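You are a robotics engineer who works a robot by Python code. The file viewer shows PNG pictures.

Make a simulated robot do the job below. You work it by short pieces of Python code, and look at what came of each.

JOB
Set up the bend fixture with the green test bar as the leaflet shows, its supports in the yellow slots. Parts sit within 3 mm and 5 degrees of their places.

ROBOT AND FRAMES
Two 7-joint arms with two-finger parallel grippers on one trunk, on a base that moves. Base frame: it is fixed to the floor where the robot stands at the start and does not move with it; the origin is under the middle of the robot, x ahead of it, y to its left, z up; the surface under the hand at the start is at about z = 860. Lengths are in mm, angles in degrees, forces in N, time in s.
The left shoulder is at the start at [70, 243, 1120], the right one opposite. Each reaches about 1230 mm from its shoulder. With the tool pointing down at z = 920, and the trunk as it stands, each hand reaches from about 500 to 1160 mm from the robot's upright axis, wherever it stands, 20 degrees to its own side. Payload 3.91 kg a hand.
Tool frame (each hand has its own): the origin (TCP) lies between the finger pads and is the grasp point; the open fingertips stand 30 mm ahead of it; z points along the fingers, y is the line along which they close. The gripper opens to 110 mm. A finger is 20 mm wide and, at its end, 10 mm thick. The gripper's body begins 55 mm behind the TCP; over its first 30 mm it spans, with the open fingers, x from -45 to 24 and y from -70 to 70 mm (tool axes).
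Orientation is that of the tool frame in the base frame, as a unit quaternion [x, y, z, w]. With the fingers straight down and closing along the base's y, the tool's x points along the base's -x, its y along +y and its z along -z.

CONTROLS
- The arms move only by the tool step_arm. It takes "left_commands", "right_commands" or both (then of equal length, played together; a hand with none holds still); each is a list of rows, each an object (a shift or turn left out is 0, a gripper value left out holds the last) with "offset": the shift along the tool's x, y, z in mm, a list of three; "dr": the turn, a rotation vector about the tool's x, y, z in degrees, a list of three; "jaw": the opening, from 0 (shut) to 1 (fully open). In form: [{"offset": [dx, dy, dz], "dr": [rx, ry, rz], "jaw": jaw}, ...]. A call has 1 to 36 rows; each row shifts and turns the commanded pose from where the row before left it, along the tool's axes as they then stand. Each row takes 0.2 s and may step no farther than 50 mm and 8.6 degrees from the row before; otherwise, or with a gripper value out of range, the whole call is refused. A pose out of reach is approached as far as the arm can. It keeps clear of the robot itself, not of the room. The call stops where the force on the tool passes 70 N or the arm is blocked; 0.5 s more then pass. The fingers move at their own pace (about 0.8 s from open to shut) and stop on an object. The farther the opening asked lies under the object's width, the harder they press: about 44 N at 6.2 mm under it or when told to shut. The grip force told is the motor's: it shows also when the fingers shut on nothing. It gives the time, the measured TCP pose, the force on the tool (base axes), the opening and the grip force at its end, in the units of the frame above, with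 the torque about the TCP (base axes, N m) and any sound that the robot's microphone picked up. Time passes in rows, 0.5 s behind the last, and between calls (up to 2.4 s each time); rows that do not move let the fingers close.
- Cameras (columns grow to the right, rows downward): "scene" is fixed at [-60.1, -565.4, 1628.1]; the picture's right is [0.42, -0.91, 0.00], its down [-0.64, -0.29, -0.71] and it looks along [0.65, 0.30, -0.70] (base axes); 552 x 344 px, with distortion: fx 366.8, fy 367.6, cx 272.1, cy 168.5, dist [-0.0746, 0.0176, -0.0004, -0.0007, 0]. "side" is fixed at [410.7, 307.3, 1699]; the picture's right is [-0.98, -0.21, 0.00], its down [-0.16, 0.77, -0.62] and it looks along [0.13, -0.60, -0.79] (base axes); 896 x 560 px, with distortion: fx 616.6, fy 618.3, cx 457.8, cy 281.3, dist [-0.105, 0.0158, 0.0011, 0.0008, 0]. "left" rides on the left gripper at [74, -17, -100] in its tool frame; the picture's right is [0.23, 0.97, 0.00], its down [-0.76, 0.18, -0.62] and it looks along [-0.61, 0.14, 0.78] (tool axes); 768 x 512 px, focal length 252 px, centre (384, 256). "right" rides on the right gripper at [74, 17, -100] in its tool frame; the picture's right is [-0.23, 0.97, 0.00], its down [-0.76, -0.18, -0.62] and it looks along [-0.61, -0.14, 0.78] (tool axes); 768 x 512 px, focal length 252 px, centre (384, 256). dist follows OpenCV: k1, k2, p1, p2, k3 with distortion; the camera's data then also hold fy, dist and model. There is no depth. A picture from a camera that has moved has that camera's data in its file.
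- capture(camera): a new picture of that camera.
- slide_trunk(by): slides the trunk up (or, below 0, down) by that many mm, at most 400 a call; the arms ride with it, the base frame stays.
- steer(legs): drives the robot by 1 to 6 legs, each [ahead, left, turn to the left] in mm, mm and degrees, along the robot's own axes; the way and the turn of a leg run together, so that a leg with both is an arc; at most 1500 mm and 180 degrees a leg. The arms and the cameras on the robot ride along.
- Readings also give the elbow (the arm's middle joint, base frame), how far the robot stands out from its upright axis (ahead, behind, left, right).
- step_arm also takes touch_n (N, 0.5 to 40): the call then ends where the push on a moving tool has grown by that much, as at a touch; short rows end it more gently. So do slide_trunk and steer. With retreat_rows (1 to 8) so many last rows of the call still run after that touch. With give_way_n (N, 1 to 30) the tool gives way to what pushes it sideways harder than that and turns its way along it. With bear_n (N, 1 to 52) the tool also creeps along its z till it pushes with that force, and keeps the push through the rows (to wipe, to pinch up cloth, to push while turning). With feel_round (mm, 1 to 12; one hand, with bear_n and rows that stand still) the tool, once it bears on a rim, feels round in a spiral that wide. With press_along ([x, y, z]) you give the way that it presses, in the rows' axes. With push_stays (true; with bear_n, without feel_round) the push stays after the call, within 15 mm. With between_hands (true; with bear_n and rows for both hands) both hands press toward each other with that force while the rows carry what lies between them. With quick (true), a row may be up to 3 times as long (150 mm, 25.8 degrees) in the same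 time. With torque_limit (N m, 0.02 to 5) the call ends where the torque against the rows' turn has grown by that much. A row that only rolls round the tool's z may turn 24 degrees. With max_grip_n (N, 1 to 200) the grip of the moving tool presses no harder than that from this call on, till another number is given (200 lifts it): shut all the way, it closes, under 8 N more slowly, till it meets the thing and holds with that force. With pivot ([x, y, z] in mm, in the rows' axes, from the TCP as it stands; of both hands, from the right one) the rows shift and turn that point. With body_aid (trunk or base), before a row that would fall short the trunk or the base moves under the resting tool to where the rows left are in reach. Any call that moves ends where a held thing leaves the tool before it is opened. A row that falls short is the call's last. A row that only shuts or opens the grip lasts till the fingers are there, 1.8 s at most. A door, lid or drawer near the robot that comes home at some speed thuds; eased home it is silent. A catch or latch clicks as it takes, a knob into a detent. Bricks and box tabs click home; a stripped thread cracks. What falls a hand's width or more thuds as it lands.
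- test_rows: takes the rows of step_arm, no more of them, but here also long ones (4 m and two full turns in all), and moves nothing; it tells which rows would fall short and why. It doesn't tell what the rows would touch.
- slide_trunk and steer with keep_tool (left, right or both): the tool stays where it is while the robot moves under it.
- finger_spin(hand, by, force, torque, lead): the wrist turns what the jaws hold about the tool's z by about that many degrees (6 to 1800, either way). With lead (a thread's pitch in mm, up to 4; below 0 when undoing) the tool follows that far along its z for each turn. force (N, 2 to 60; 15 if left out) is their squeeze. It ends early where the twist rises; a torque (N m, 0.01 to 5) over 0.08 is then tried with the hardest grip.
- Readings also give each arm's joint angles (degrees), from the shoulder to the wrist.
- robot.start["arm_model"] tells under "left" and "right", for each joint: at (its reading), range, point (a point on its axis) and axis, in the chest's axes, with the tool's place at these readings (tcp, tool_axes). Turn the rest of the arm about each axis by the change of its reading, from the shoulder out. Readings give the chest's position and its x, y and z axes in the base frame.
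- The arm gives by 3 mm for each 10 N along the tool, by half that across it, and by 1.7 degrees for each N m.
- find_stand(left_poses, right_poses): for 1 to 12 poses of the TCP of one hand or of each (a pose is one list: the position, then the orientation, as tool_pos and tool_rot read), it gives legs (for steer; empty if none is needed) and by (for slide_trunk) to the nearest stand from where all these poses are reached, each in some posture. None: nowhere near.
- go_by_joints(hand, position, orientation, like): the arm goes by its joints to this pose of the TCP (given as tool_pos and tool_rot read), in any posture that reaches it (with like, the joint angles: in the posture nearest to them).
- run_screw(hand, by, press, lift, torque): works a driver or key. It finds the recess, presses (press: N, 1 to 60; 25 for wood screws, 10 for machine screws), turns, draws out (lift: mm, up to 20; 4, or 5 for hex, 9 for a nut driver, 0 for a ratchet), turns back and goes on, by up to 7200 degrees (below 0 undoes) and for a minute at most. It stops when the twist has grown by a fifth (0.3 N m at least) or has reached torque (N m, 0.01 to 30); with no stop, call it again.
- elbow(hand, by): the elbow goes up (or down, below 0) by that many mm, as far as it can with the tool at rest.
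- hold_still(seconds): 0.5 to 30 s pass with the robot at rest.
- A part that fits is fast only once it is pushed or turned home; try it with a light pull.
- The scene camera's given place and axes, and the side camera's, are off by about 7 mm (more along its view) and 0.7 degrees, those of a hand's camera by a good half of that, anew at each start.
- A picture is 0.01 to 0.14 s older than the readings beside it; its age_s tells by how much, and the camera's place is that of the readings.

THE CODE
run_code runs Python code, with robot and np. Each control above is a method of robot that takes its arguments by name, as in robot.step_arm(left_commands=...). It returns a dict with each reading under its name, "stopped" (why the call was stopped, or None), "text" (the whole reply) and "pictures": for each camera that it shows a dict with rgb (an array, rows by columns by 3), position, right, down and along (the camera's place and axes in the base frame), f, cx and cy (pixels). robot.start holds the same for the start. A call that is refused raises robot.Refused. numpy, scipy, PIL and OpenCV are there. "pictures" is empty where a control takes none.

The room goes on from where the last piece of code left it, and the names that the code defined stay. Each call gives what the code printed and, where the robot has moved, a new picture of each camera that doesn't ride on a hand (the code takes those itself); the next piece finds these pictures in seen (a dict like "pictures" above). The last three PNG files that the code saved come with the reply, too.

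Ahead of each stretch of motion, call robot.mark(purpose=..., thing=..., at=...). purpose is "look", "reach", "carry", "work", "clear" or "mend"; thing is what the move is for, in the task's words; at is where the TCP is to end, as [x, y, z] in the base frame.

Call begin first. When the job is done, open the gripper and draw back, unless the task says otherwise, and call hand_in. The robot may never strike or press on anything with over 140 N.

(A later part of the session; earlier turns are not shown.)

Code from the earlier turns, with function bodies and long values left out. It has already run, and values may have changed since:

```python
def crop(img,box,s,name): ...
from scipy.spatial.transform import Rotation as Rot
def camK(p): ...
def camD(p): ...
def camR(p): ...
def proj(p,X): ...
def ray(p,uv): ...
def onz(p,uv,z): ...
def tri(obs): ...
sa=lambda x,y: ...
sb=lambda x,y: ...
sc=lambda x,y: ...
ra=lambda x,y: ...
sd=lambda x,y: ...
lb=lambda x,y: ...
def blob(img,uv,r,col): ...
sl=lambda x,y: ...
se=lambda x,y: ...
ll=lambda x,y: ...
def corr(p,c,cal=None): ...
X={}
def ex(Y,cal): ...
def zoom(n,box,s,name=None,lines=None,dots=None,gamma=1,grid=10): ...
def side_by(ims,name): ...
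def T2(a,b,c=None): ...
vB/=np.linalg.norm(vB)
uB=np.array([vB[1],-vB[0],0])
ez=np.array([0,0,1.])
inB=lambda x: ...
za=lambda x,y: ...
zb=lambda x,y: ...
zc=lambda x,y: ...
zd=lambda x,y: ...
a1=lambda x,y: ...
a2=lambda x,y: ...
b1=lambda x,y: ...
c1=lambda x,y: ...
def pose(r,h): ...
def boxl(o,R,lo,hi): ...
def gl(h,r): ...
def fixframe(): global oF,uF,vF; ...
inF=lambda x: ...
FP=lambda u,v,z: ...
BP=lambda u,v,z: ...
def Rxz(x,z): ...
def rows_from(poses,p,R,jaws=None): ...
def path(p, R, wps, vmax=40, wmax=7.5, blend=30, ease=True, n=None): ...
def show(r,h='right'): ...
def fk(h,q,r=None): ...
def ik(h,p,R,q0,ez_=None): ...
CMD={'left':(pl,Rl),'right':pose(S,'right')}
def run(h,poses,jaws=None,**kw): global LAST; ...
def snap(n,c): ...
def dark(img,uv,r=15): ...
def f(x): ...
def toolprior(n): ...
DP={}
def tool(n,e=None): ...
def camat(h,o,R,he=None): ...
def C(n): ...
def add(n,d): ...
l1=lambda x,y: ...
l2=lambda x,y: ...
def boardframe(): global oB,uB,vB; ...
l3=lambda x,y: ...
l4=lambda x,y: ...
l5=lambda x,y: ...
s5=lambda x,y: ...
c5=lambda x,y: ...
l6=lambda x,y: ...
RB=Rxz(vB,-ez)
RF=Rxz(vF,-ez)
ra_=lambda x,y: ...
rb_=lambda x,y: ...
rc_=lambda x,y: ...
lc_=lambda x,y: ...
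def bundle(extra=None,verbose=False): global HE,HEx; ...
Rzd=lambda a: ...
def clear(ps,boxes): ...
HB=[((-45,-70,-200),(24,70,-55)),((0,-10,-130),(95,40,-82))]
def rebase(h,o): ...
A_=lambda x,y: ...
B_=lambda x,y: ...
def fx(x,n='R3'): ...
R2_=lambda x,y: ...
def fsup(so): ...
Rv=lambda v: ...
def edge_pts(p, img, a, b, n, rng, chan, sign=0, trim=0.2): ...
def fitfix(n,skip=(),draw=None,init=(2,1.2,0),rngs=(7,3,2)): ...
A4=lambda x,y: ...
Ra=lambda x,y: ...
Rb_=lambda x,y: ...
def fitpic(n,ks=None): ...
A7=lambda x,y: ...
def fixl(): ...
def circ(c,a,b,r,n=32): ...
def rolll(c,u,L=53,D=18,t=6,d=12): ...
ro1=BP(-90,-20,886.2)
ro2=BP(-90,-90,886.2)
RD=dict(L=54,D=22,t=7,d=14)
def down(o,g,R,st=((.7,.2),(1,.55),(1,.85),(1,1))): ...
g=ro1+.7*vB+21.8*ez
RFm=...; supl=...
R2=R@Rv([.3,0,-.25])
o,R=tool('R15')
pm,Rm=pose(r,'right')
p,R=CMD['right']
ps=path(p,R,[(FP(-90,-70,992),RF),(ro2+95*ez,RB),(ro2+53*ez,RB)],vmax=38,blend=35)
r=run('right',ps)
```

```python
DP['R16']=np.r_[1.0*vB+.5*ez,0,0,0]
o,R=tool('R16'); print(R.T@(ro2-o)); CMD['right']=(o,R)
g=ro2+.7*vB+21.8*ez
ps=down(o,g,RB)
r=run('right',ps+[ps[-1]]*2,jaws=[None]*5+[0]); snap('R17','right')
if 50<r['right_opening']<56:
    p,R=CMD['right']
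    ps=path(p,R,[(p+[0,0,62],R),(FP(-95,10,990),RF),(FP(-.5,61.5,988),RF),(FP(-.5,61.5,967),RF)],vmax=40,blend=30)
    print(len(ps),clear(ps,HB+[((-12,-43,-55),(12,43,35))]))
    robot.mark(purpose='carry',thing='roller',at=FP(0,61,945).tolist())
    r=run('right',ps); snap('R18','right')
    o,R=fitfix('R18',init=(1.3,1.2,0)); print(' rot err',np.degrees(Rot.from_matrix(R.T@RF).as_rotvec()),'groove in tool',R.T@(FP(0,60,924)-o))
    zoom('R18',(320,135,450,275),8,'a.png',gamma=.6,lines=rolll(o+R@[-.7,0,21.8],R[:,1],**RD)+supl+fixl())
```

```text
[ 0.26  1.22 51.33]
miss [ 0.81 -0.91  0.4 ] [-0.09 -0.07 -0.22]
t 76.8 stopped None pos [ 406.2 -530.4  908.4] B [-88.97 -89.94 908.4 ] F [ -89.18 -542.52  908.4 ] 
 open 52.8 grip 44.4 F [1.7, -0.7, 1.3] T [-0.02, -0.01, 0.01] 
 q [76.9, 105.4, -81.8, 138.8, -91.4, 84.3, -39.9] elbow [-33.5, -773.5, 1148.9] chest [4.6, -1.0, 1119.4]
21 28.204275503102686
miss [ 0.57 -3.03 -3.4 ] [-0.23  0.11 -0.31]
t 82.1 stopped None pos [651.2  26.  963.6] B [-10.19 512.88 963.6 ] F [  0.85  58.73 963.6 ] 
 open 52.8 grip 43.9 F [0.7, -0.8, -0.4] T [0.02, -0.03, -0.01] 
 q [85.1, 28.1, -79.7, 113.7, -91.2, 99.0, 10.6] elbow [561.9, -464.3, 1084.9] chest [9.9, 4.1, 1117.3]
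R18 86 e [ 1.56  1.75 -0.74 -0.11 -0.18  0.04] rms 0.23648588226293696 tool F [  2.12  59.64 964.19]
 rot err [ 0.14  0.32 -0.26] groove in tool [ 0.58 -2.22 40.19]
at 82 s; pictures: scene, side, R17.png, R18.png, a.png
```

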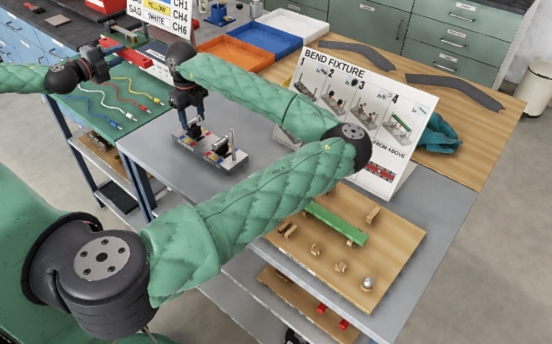

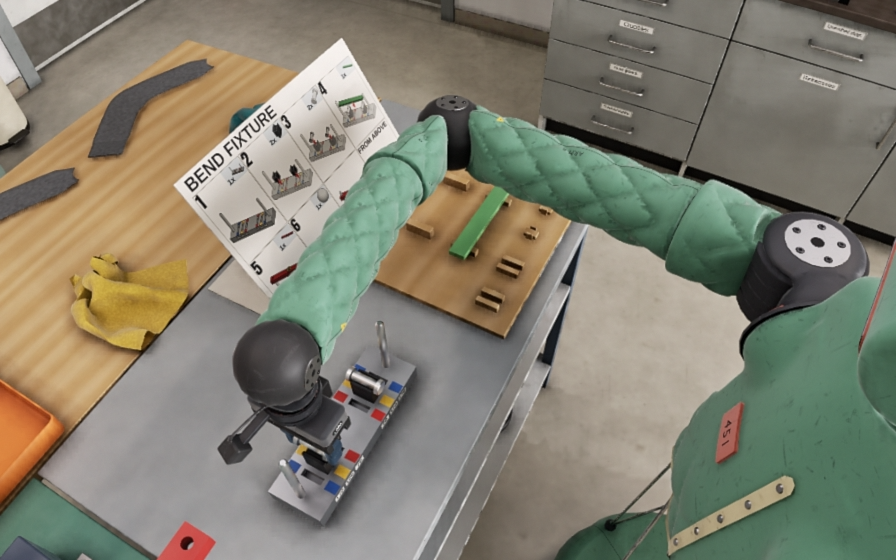

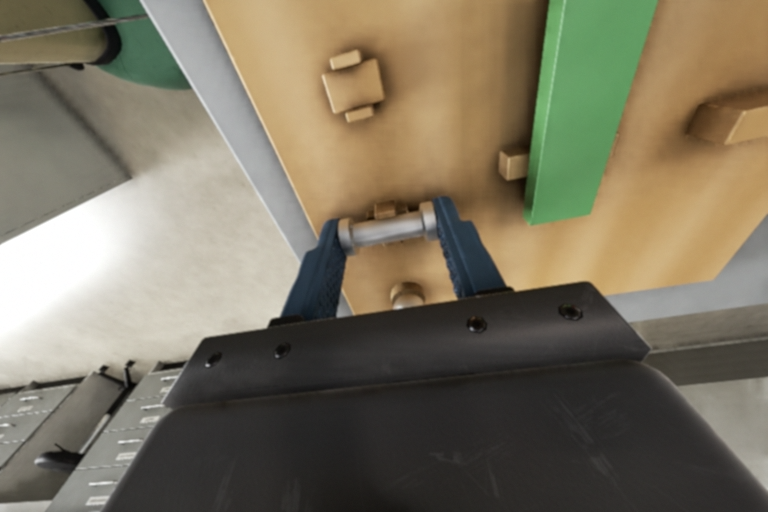

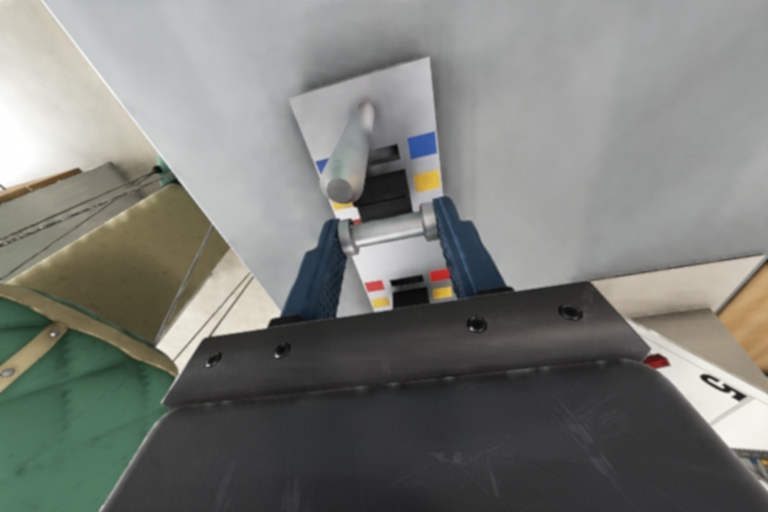

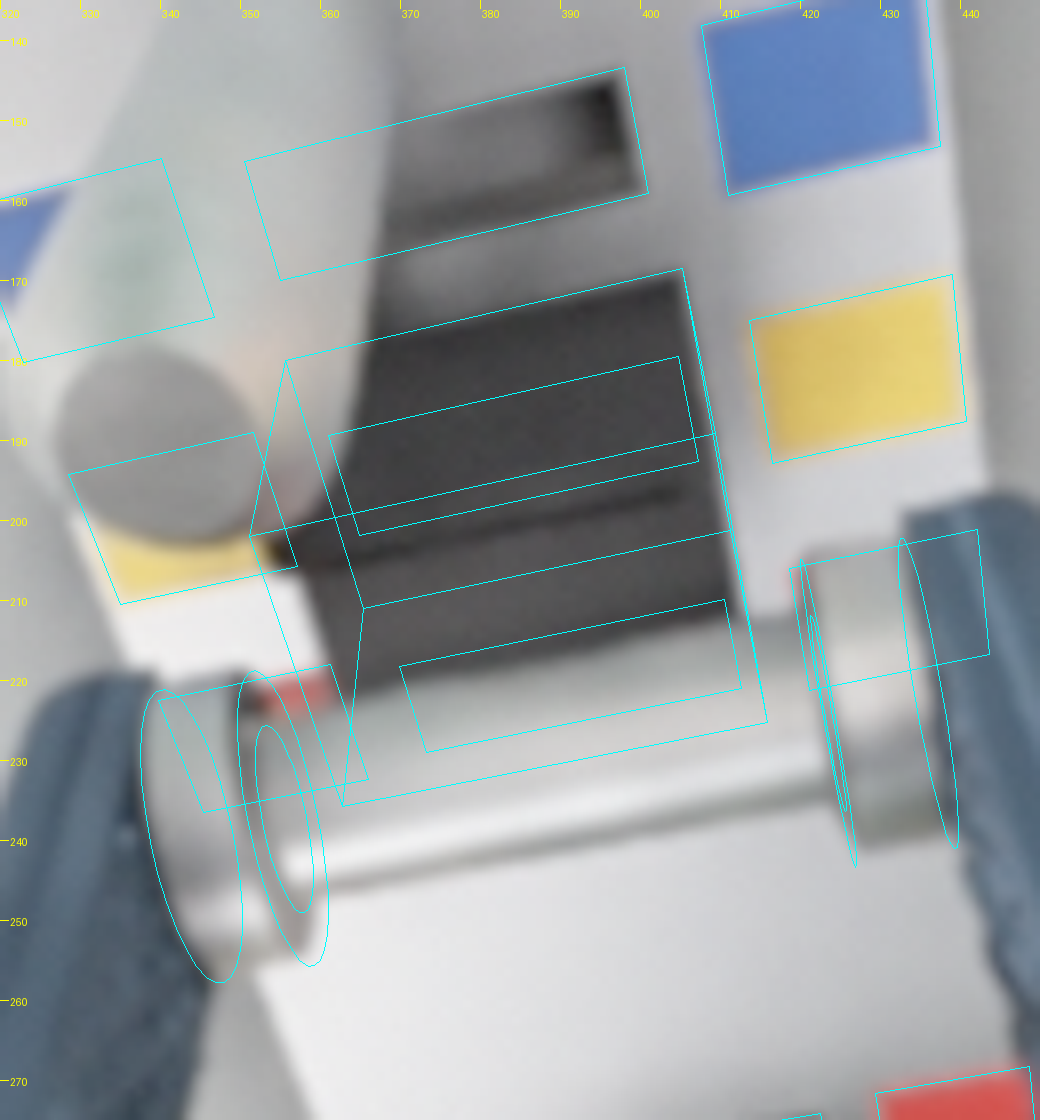

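```python
o,R=tool('R18'); CMD['right']=(o,R); R2=R@Rv([.1,0,-.25])
ps=[(o+R@[.2,-2.,z],R2) for z in (3,8,13,16.5,18.5,20,21.5)]
r=run('right',ps,touch_n=4); snap('R19','right')
o,R=fitfix('R19',init=(1.3,1.2,0)); print(' rot err',np.degrees(Rot.from_matrix(R.T@RF).as_rotvec()),'groove in tool',R.T@(FP(0,60,924)-o))
zoom('R19',(320,165,450,275),8,'a.png',gamma=.6,lines=rolll(o+R@[.1,0,22.3],R[:,1],**RD)+supl)
zoom('R16',(480,150,600,220),8,'b.png',dots=[X['g3'],X['g4']])
```

```text
miss [0.19 1.06 3.51] [-0.14  0.18  0.27]
t 84.2 stopped stopped in row 7 (right hand): the force on the tool changed by as much as was asked; the commanded pose now lies on the row's line, as far along as the tool got pos [651.   28.2 946.2] B [-11.   514.94 946.2 ] F [  0.07  60.8  946.2 ] 
 open 52.8 grip 44.3 F [0.5, -1.1, -0.7] T [-0.04, -0.03, -0.04] 
 q [84.0, 27.9, -80.6, 113.7, -92.5, 98.3, 10.3] elbow [565.3, -465.7, 1075.9] chest [9.9, 4.1, 1117.3]
R19 60 e [ 1.23  1.63 -0.79 -0.04 -0.07 -0.16] rms 0.3967697728686453 tool F [  0.47  61.51 946.07]
 rot err [-0.05  0.49  0.04] groove in tool [-1.31 -0.45 22.08]
at 84 s; pictures: scene, side, R19.png, a.png, b.png
```

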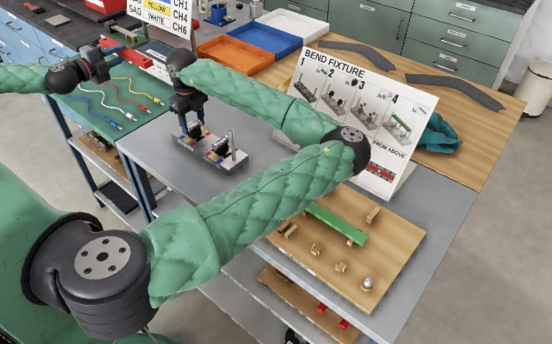

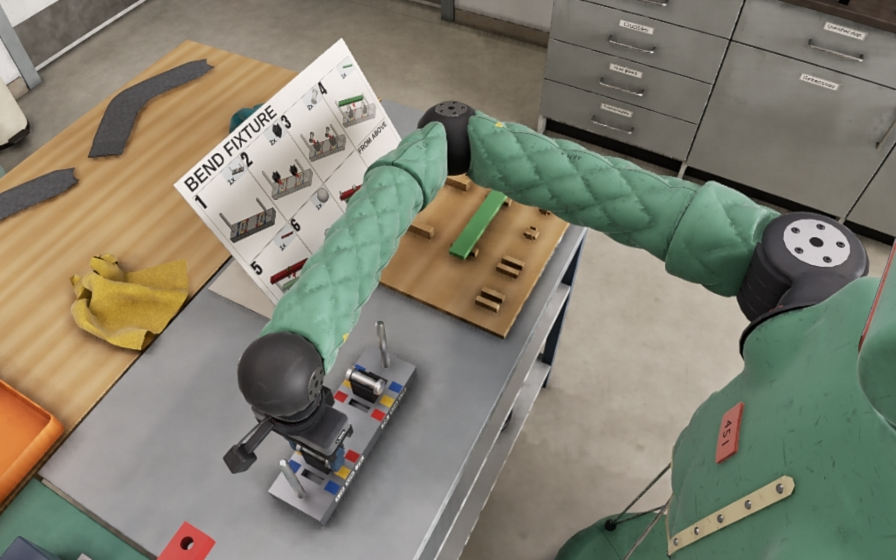

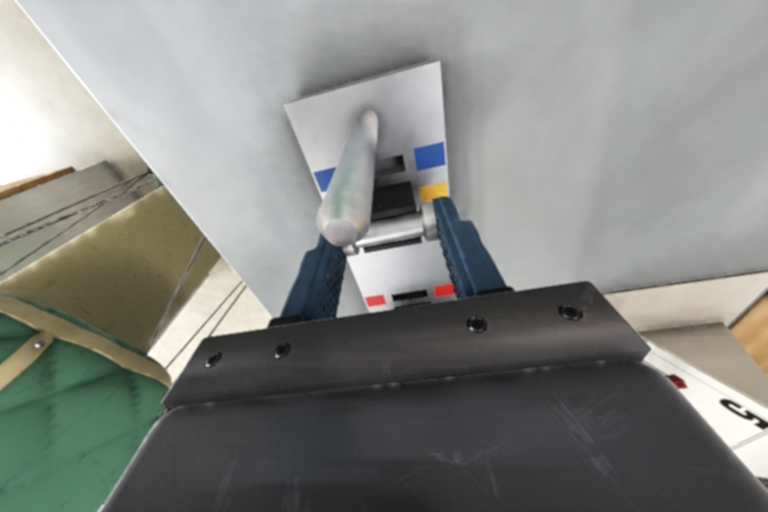

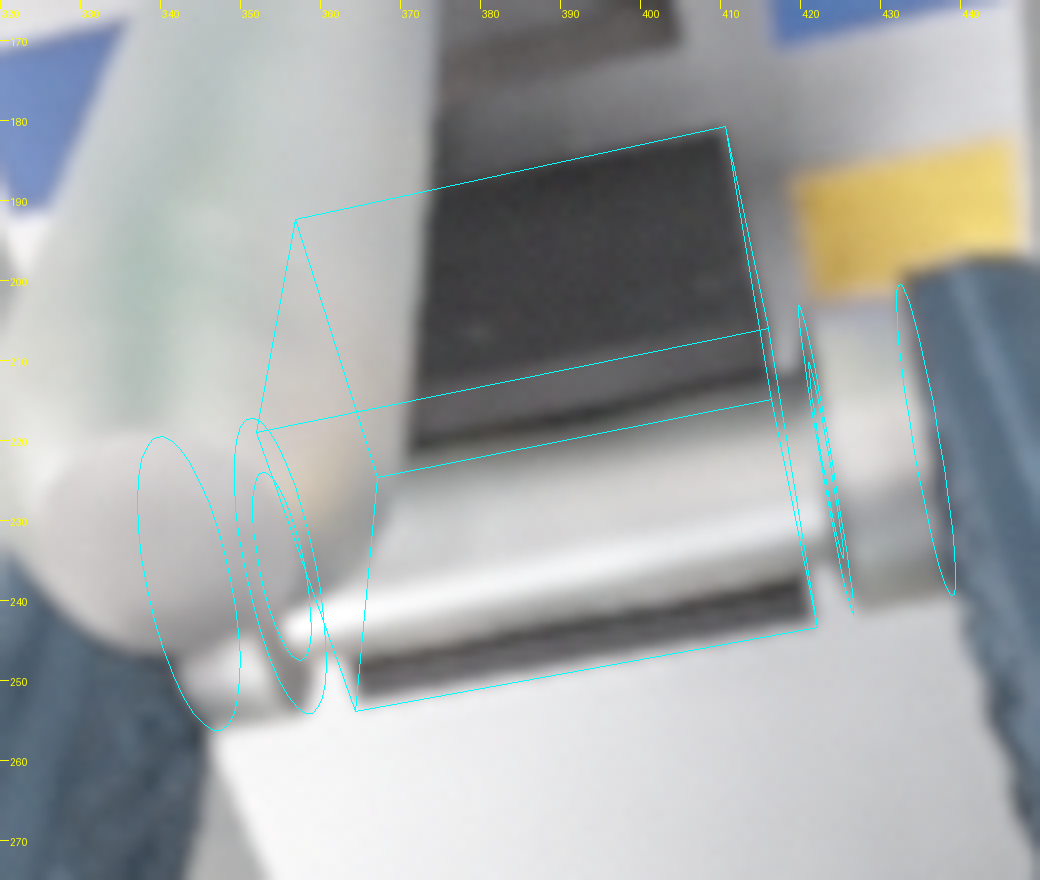

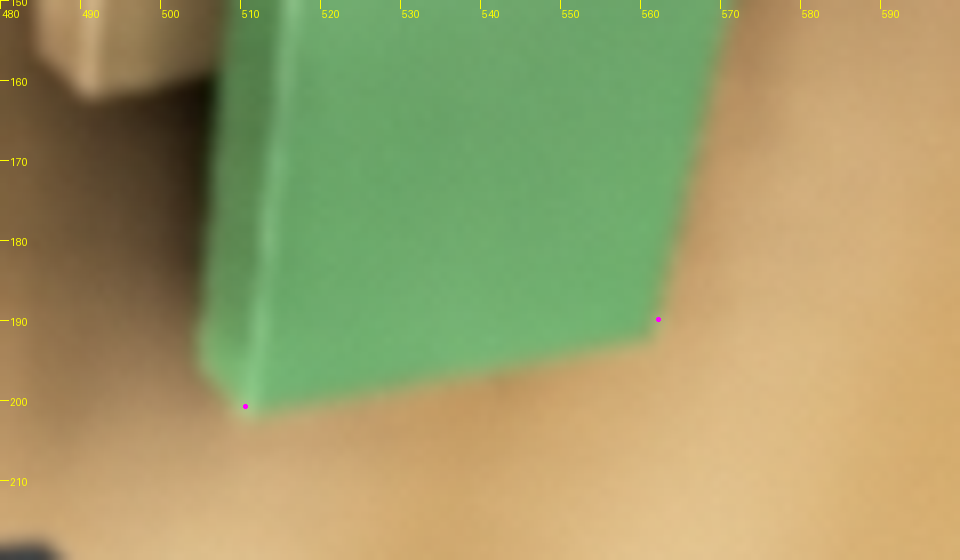

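```python
o,R=tool('R19'); CMD['right']=(o,R)
robot.mark(purpose='clear',thing='roller',at=(o+38*ez).tolist())
r=run('right',[(o-.6*vF,R),(o-.6*vF,R),(o+7*ez-.6*vF,R),(o+22*ez-1*vF,R),(o+38*ez-3*vF,R)],jaws=[66/110,None,None,None,None])
pm,Rm=pose(r,'right'); CMD['right']=((pm+[1.2,1.3,0]+CMD['right'][0])/2,Rm); p,R=CMD['right']
gb=np.mean([X[k] for k in('g1','g2','g3','g4')],0); print(inB(gb))
ps=path(p,R,[(FP(-95,20,996),RF),(FP(-90,-200,990),RF),(gb+85*ez,RB),(gb+45*ez,RB)],vmax=38,blend=35)
print(len(ps),clear(ps,HB+[((-11,-48,-55),(11,48,30))]))
robot.mark(purpose='reach',thing='green test bar',at=(gb+18*ez).tolist())
r=run('right',ps,jaws=[None]*5+[45/110]*(len(ps)-5)); snap('R20','right')
zoom('R20',(280,0,700,320),3.5,'b.png',dots=[X[k] for k in X if k[:4]=='rest' or k[0]=='g'],grid=20)
snap('sideR20','side')
zoom('sideR20',(285,350,405,490),8,'a.png',gamma=.7,lines=rolll(FP(0,60,923),uF,**RD)+rolll(FP(0,-60,923),uF,**RD))
```

```text
miss [-1.18 -1.29 -0.47] [0.1  0.12 0.22]
t 85.9 stopped None pos [649.6  24.6 983.6] B [-11.33 511.09 983.6 ] F [ -0.33  56.96 983.6 ] 
 open 65.8 grip 0.0 F [0.2, -0.2, 0.2] T [-0.04, -0.01, -0.02] 
 q [86.1, 28.0, -78.7, 113.6, -89.6, 100.2, 10.3] elbow [563.2, -466.3, 1092.7] chest [9.7, 4.2, 1117.3]
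[  0.77  -0.58 892.62]
19 39.46021678196503
miss [-3.23  0.56 -2.82] [ 0.21 -0.28 -0.13]
t 90.8 stopped None pos [ 514.2 -469.3  934.8] B [ -2.49  -0.96 934.8 ] F [  -1.05 -455.17  934.8 ] 
 open 45.0 grip 0.0 F [-0.8, -0.3, 1.0] T [0.01, 0.02, -0.01] 
 q [72.8, 88.9, -71.3, 131.9, -89.5, 90.9, -30.6] elbow [116.3, -781.3, 1118.0] chest [6.8, 0.2, 1117.4]
at 91 s; pictures: scene, side, b.png, sideR20.png, a.png
```

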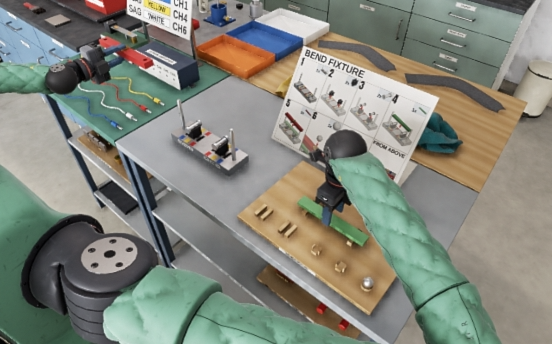

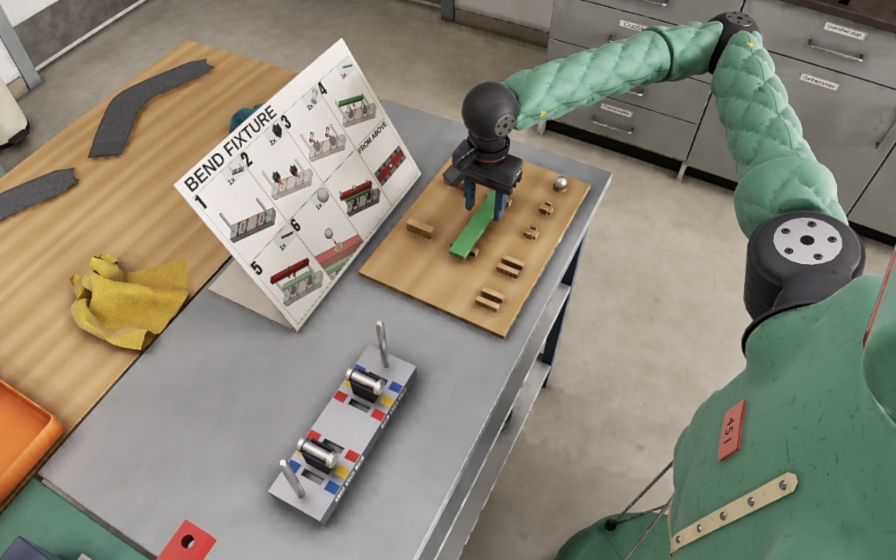

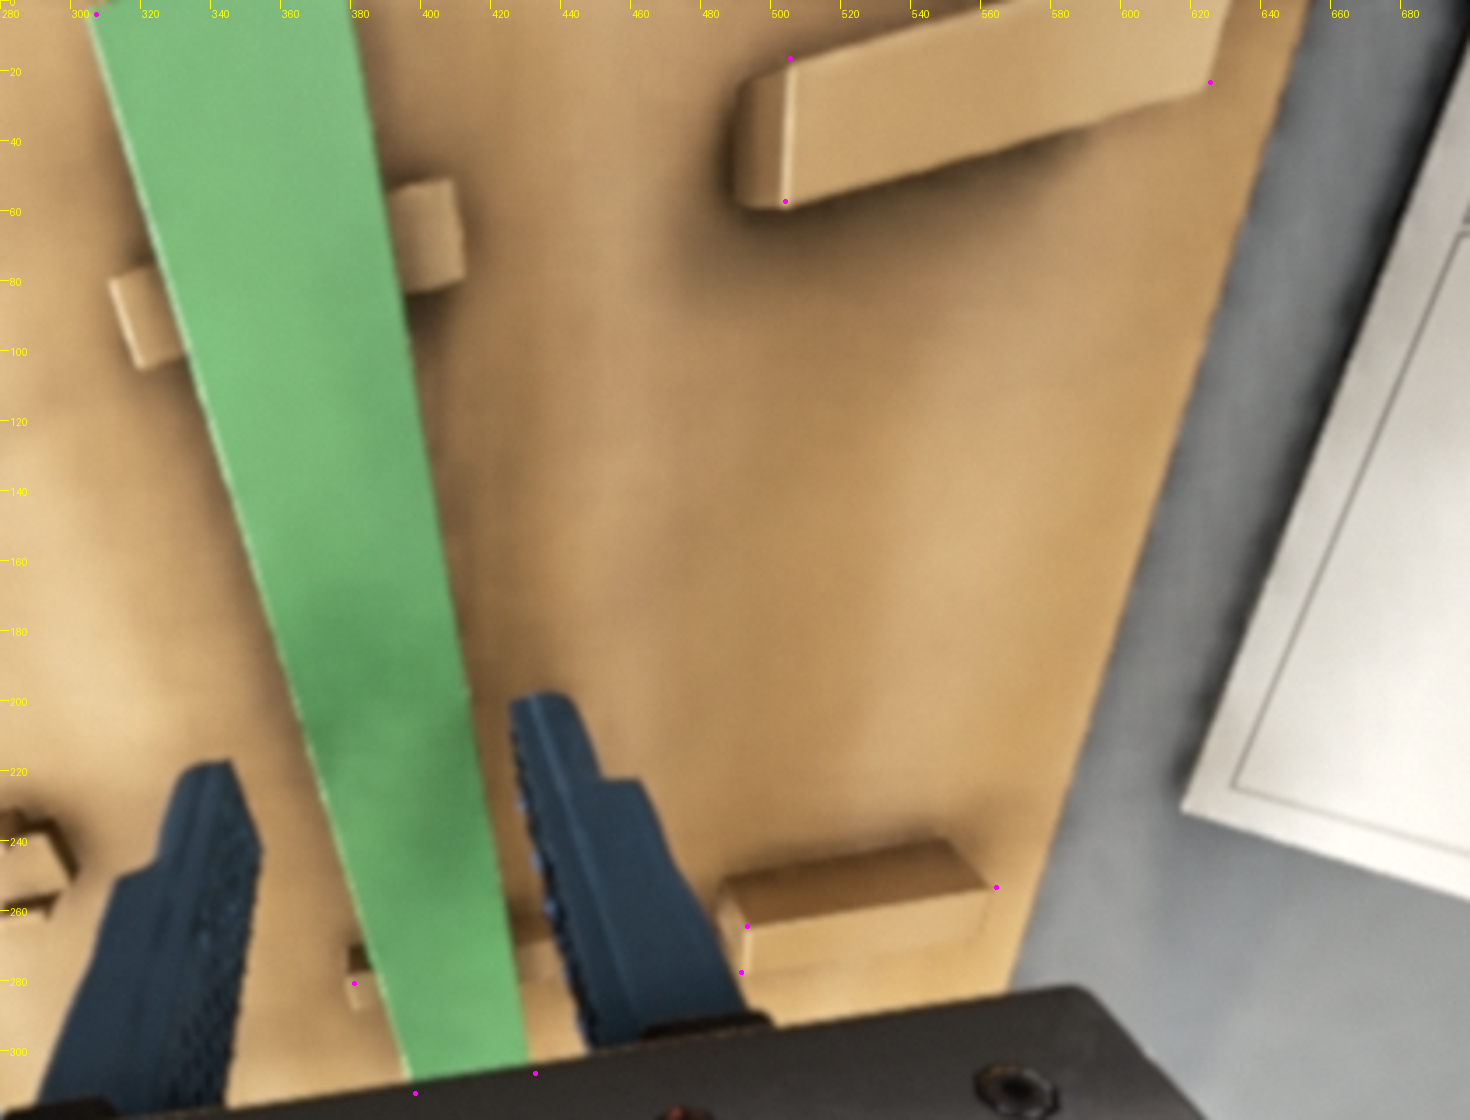

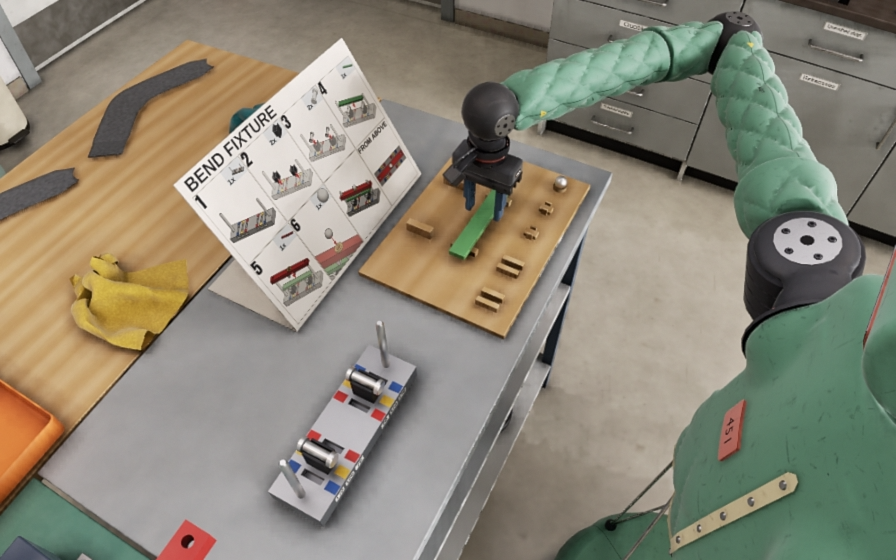

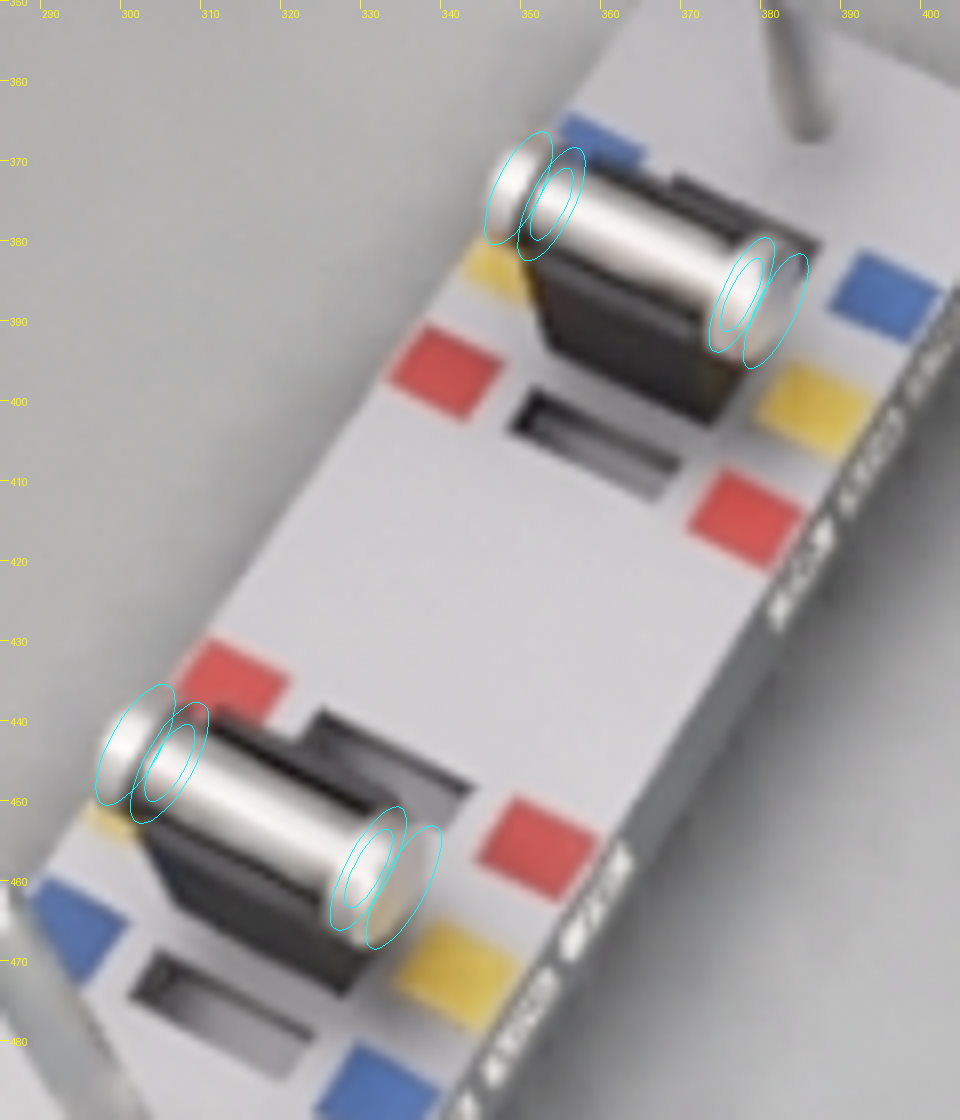

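```python
E_=lambda x,y:(280+x/3.5,y/3.5)
add('R20',{'restL_nL':E_(788,65),'restL_nR':E_(783,209),'restL_fR':E_(1209,87),'restR_nL':E_(744,929),'restR_fL':E_(994,888),'lBR':E_(1179,808)})
fitpic('R20'); o,R=tool('R20'); print(R.T@(gb-o),np.degrees(Rot.from_matrix(R.T@RB).as_rotvec()))
print([inB(onz(C('R20'),E_(*a),892.6)) for a in [(84,15),(408,1075),(349,2),(530,1060)]])
ims=[zoom('L6',(0,110,120,325),5,grid=0).rotate(90,expand=True),zoom('L2',(55,195,185,385),5,grid=0).rotate(-90,expand=True)]
ims[0]=ims[0].rotate(180); side_by(ims,'a.png')
side_by([zoom('R14',(585,205,768,330),5,grid=0).rotate(180),zoom('L5',(0,0,160,200),4,grid=0).rotate(180)],'b.png')
```

```text
R20 [ 0.54  0.66 -0.36 -0.3  -0.02 -0.06] 0.5146306935603988
[ 0.28  2.51 42.16] [ 0.27  0.06 -0.22]
[array([-14.27,  99.21, 892.6 ]), array([-14.67, -92.5 , 892.6 ]), array([ 15.71,  93.33, 892.6 ]), array([ 15.37, -93.99, 892.6 ])]
at 91 s; pictures: b.png
```

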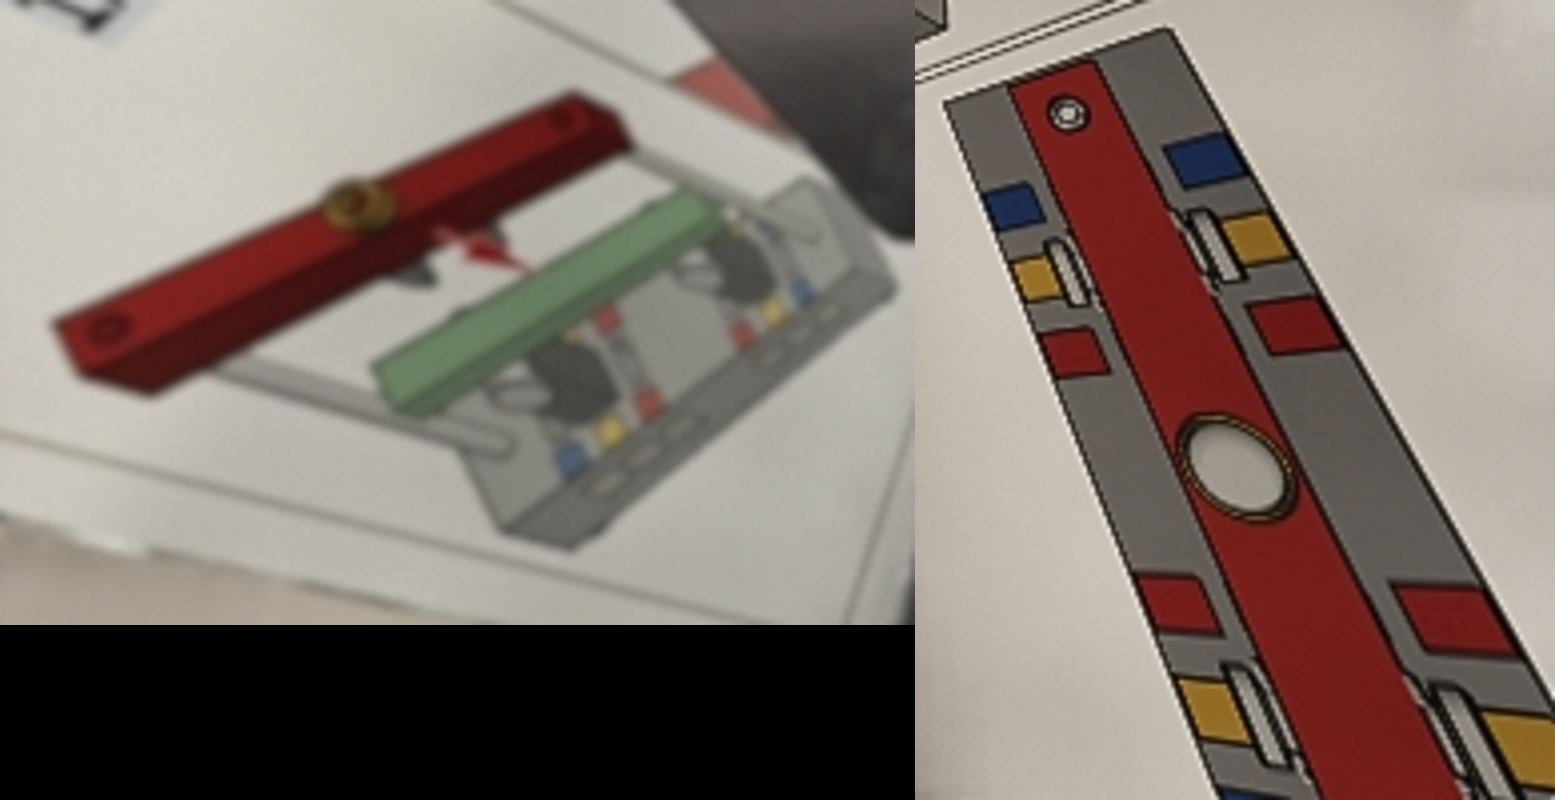

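```python
o,R=tool('R20'); CMD['right']=(o,R)
gb=BP(.55,-.4,892.6); g=gb+16*ez
ps=down(o,g,RB)
r=run('right',ps+[ps[-1]]*2,jaws=[None]*5+[0]); snap('R21','right')
if 27<r['right_opening']<32:
    p,R=CMD['right']
    ps=[(p+3*ez,R)]+path(p+3*ez,R,[(p+[0,0,70],R),(FP(0,-290,1052),RF),(FP(0,0,1058),RF),(FP(0,1,1040),RF)],vmax=34,blend=40)
    print(len(ps),clear(ps,HB+[((-100,-15,16),(100,15,24)),((-10,-30,-55),(10,30,30))]))
    robot.mark(purpose='carry',thing='green test bar',at=FP(0,0,954).tolist())
    r=run('right',ps); snap('R22','right')
    o,R=fitfix('R22',init=(1.3,1.2,0)); print(' rot err',np.degrees(Rot.from_matrix(R.T@RF).as_rotvec()))
    snap('sideR22','side'); snap('sceneR22','scene')
    barl=boxl(o,R,(-100,-15,16),(100,15,24))
    zoom('R21',(260,0,700,320),3,'b.png',dots=[X[k] for k in X if k[:4]=='rest' or k[0]=='g'],grid=20)
    zoom('R22',(240,0,500,320),3.5,'c.png',lines=barl+fixl(),grid=20)
    side_by([zoom('sideR22',(255,300,425,500),5,lines=barl),zoom('sceneR22',(165,80,260,180),8,lines=barl)],'a.png')
```

```text
miss [ 0.13 -0.38  0.7 ] [ 0.6   0.16 -0.22]
t 92.7 stopped None pos [ 517.4 -470.   909.3] B [  0.78  -0.73 909.3 ] F [   2.22 -455.    909.3 ] 
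 open 29.1 grip 43.9 F [-1.3, 0.7, 0.9] T [0.09, -0.03, 0.02] 
 q [70.7, 88.6, -72.5, 131.3, -91.1, 88.5, -30.9] elbow [120.6, -782.1, 1114.1] chest [6.7, 0.4, 1117.5]
20 12.80787910793299
miss [-0.7  -2.03  4.8 ] [0.34 0.12 0.1 ]
t 97.8 stopped None pos [ 634.5  -31.5 1044.8] B [ -10.06  453.01 1044.8 ] F [  -0.14   -1.14 1044.8 ] 
 open 29.1 grip 44.4 F [0.9, 0.0, 0.0] T [0.0, -0.01, -0.03] 
 q [92.1, 34.4, -78.1, 117.5, -82.7, 100.3, 8.9] elbow [535.0, -517.8, 1141.9] chest [8.6, 3.6, 1118.8]
R22 55 e [ 0.69  2.47  0.38  0.06 -0.02 -0.14] rms 0.18661031539759554 tool F [   0.13    0.37 1045.95]
 rot err [-0.15 -0.37 -0.01]
at 98 s; pictures: scene, side, b.png, c.png, a.png
```

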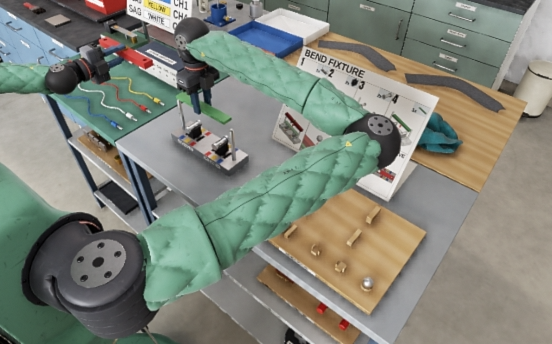

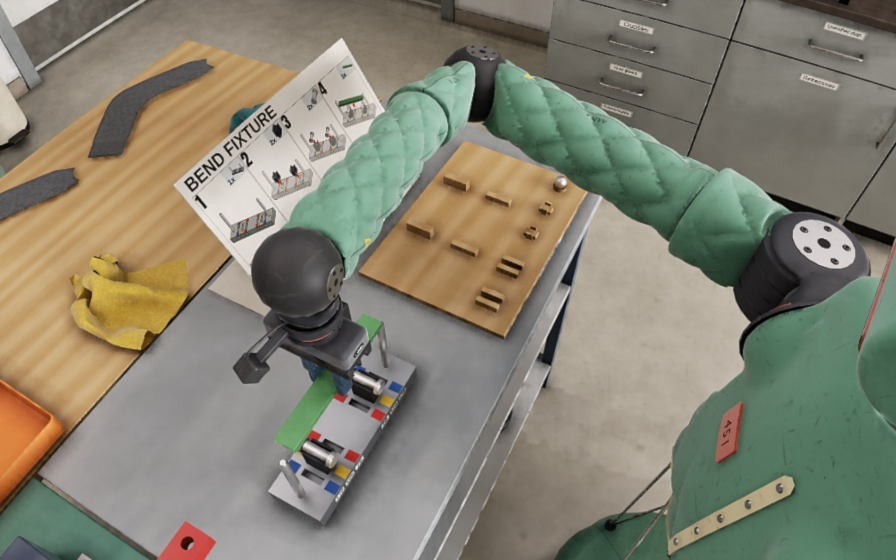

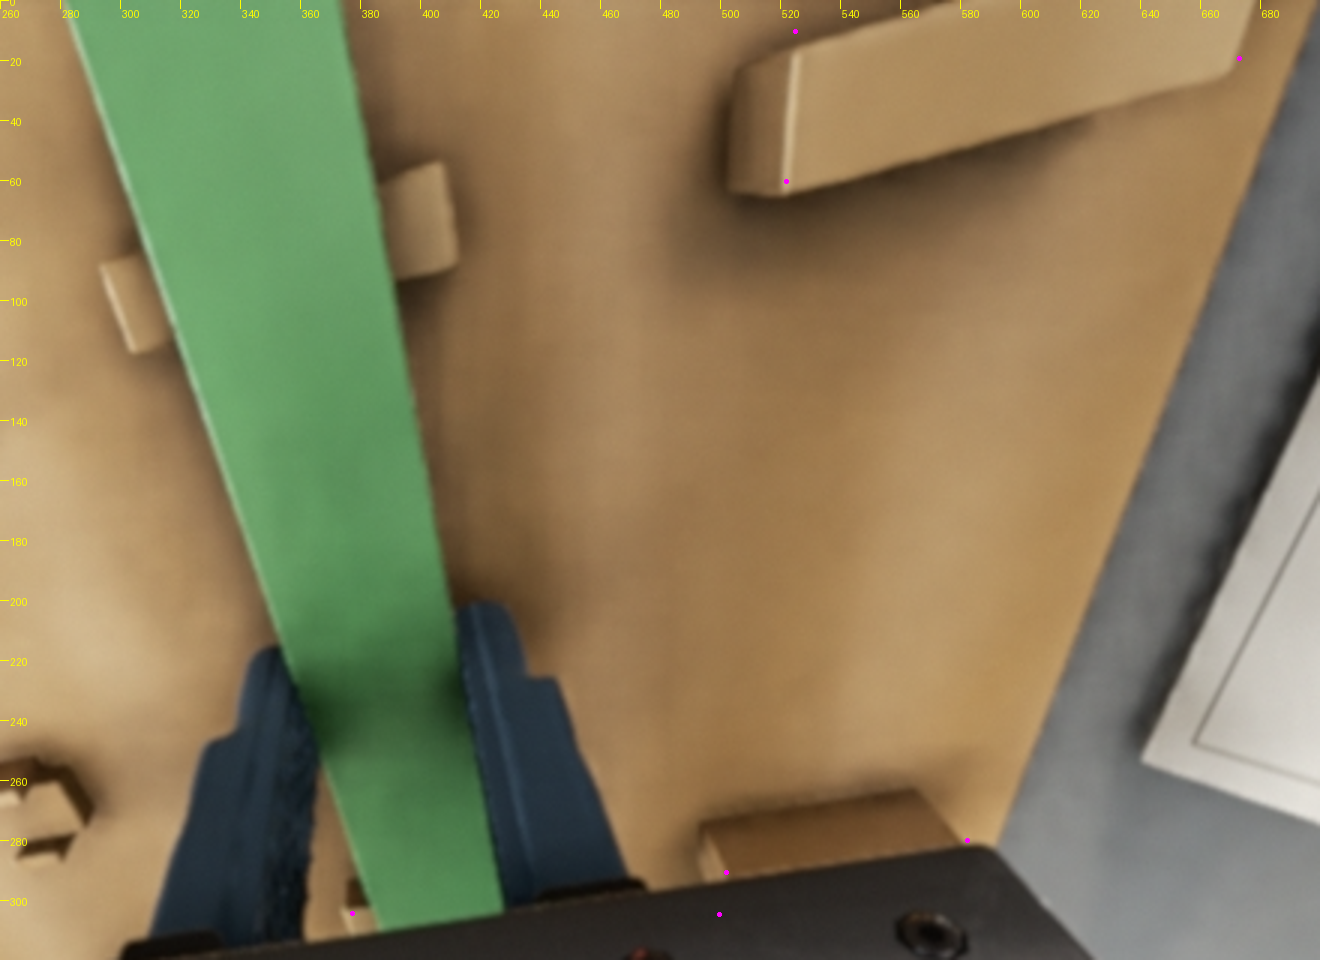

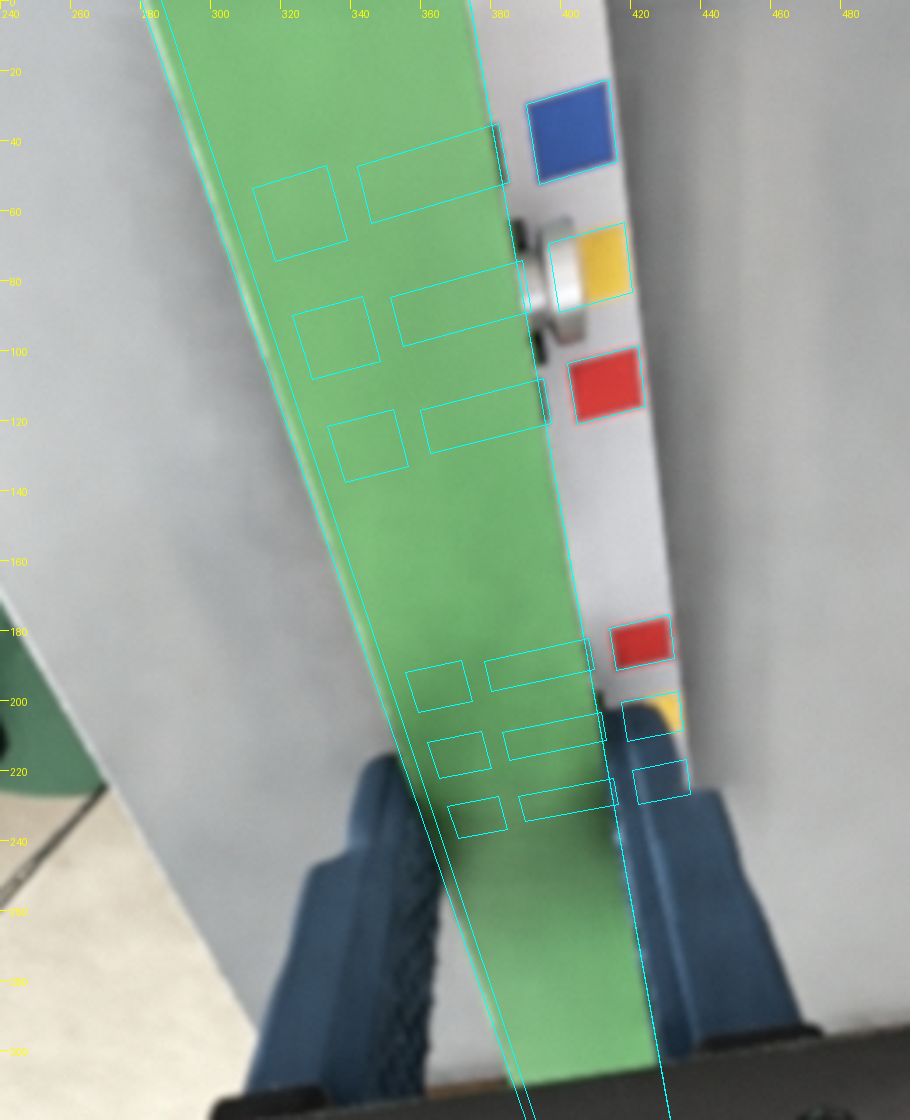

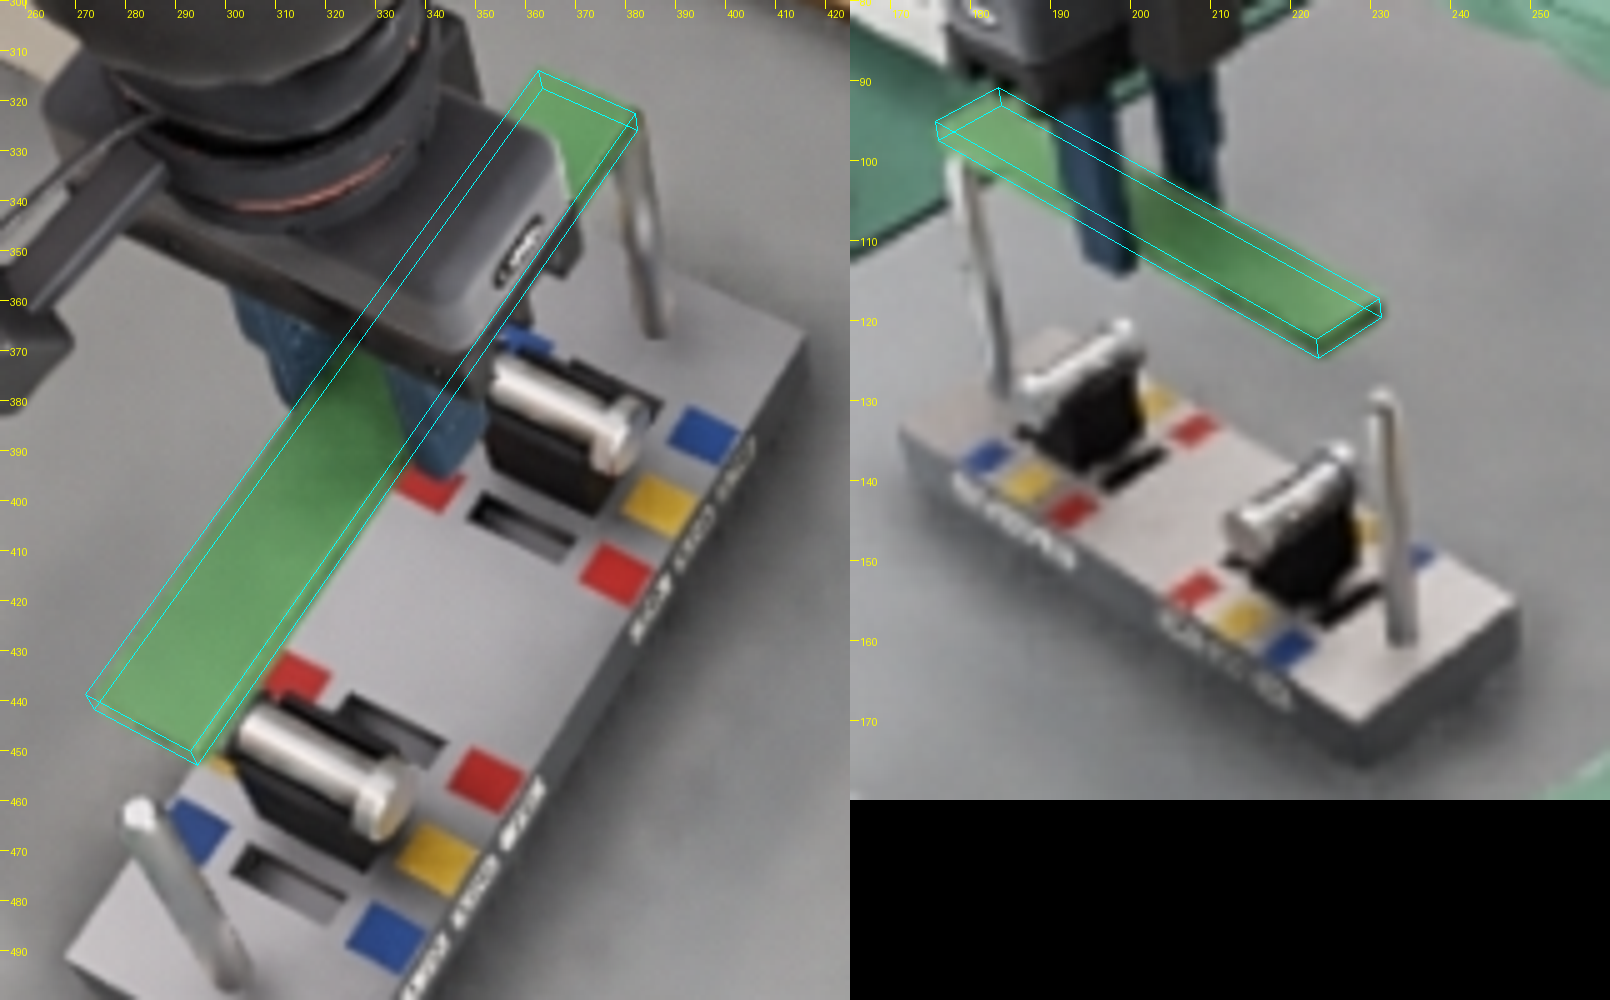

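```python
G_=lambda x,y:(260+x/3,y/3)
add('R21',{'restL_nL':G_(793,49),'restL_nR':G_(780,194),'restL_fR':G_(1233,72),'lBR':G_(1139,761)})
fitpic('R21'); o,R=tool('R21'); bo=R.T@(gb-o); bo[1]=-.3; print('bar in tool',bo)
o,R=tool('R22'); CMD['right']=(o,R)
tg=FP(0,0,938)-RF@bo
ps=path(o,R,[(tg+11*ez,RF)],vmax=22)
r=run('right',ps); snap('R23','right')
o,R=fitfix('R23',init=(1.2,1.6,0)); print(' rot err',np.degrees(Rot.from_matrix(R.T@RF).as_rotvec()),'bar F',inF(o+R@bo))
if np.abs(inF(o+R@bo)[:2]).max()<4:
    CMD['right']=(o,R); dz=o[2]-tg[2]
    ps=[(tg+z*ez,RF) for z in (dz-3,3,1,-.5,-2,-3.5)]
    r=run('right',ps,touch_n=3); snap('R24','right')
    o,R=fitfix('R24',init=(1.2,1.6,0)); print(' rot err',np.degrees(Rot.from_matrix(R.T@RF).as_rotvec()),'bar F',inF(o+R@bo))
    snap('sideR24','side'); snap('sceneR24','scene')
    barF=boxl(FP(0,0,930),RFm,(-15,-100,0),(15,100,8))
    zoom('R24',(240,0,500,320),3.5,'c.png',lines=barF+rolll(FP(0,60,923),uF,**RD),grid=20)
    side_by([zoom('sideR24',(255,310,425,510),5,lines=barF),zoom('sceneR24',(165,85,260,185),8,lines=barF)],'a.png')
```

```text
R21 [ 0.74  1.19 -0.1  -0.19  0.03 -0.05] 0.7675273151656938
bar in tool [-0.23 -0.3  17.  ]
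miss [-0.79 -0.51 -2.3 ] [-0.14  0.18  0.1 ]
t 99.4 stopped None pos [634.5 -30.8 963.7] B [-10.26 453.68 963.7 ] F [ -0.33  -0.47 963.7 ] 
 open 29.1 grip 44.3 F [-0.1, -1.1, -1.5] T [-0.04, 0.03, 0.02] 
 q [86.9, 34.8, -81.7, 118.7, -89.6, 96.9, 8.8] elbow [533.4, -521.1, 1099.2] chest [8.6, 3.7, 1118.8]
R23 53 e [ 1.97  1.83  0.9   0.08 -0.01 -0.05] rms 0.18347514385054672 tool F [  1.02   1.16 964.16]
 rot err [-0.08  0.14  0.06] bar F [  0.69   0.89 947.16]
miss [-1.59 -1.51  7.4 ] [-0.07  0.09  0.1 ]
t 100.7 stopped stopped in row 4 (right hand): the force on the tool changed by as much as was asked; the commanded pose now lies on the row's line, as far along as the tool got pos [633.7 -31.8 958.9] B [-10.74 452.49 958.9 ] F [ -0.83  -1.64 958.9 ] 
 open 29.1 grip 43.5 F [0.1, -0.9, -0.3] T [0.06, 0.0, -0.02] 
 q [86.5, 35.1, -81.9, 119.1, -90.0, 96.6, 8.8] elbow [536.6, -521.5, 1096.2] chest [8.6, 3.7, 1118.7]
R24 50 e [ 1.18  2.18 -0.63  0.07  0.03 -0.14] rms 0.18883351754945102 tool F [ -0.17  -0.95 958.47]
 rot err [-0.05  0.04  0.02] bar F [ -0.49  -1.19 941.47]
at 101 s; pictures: scene, side, sceneR24.png, c.png, a.png
```

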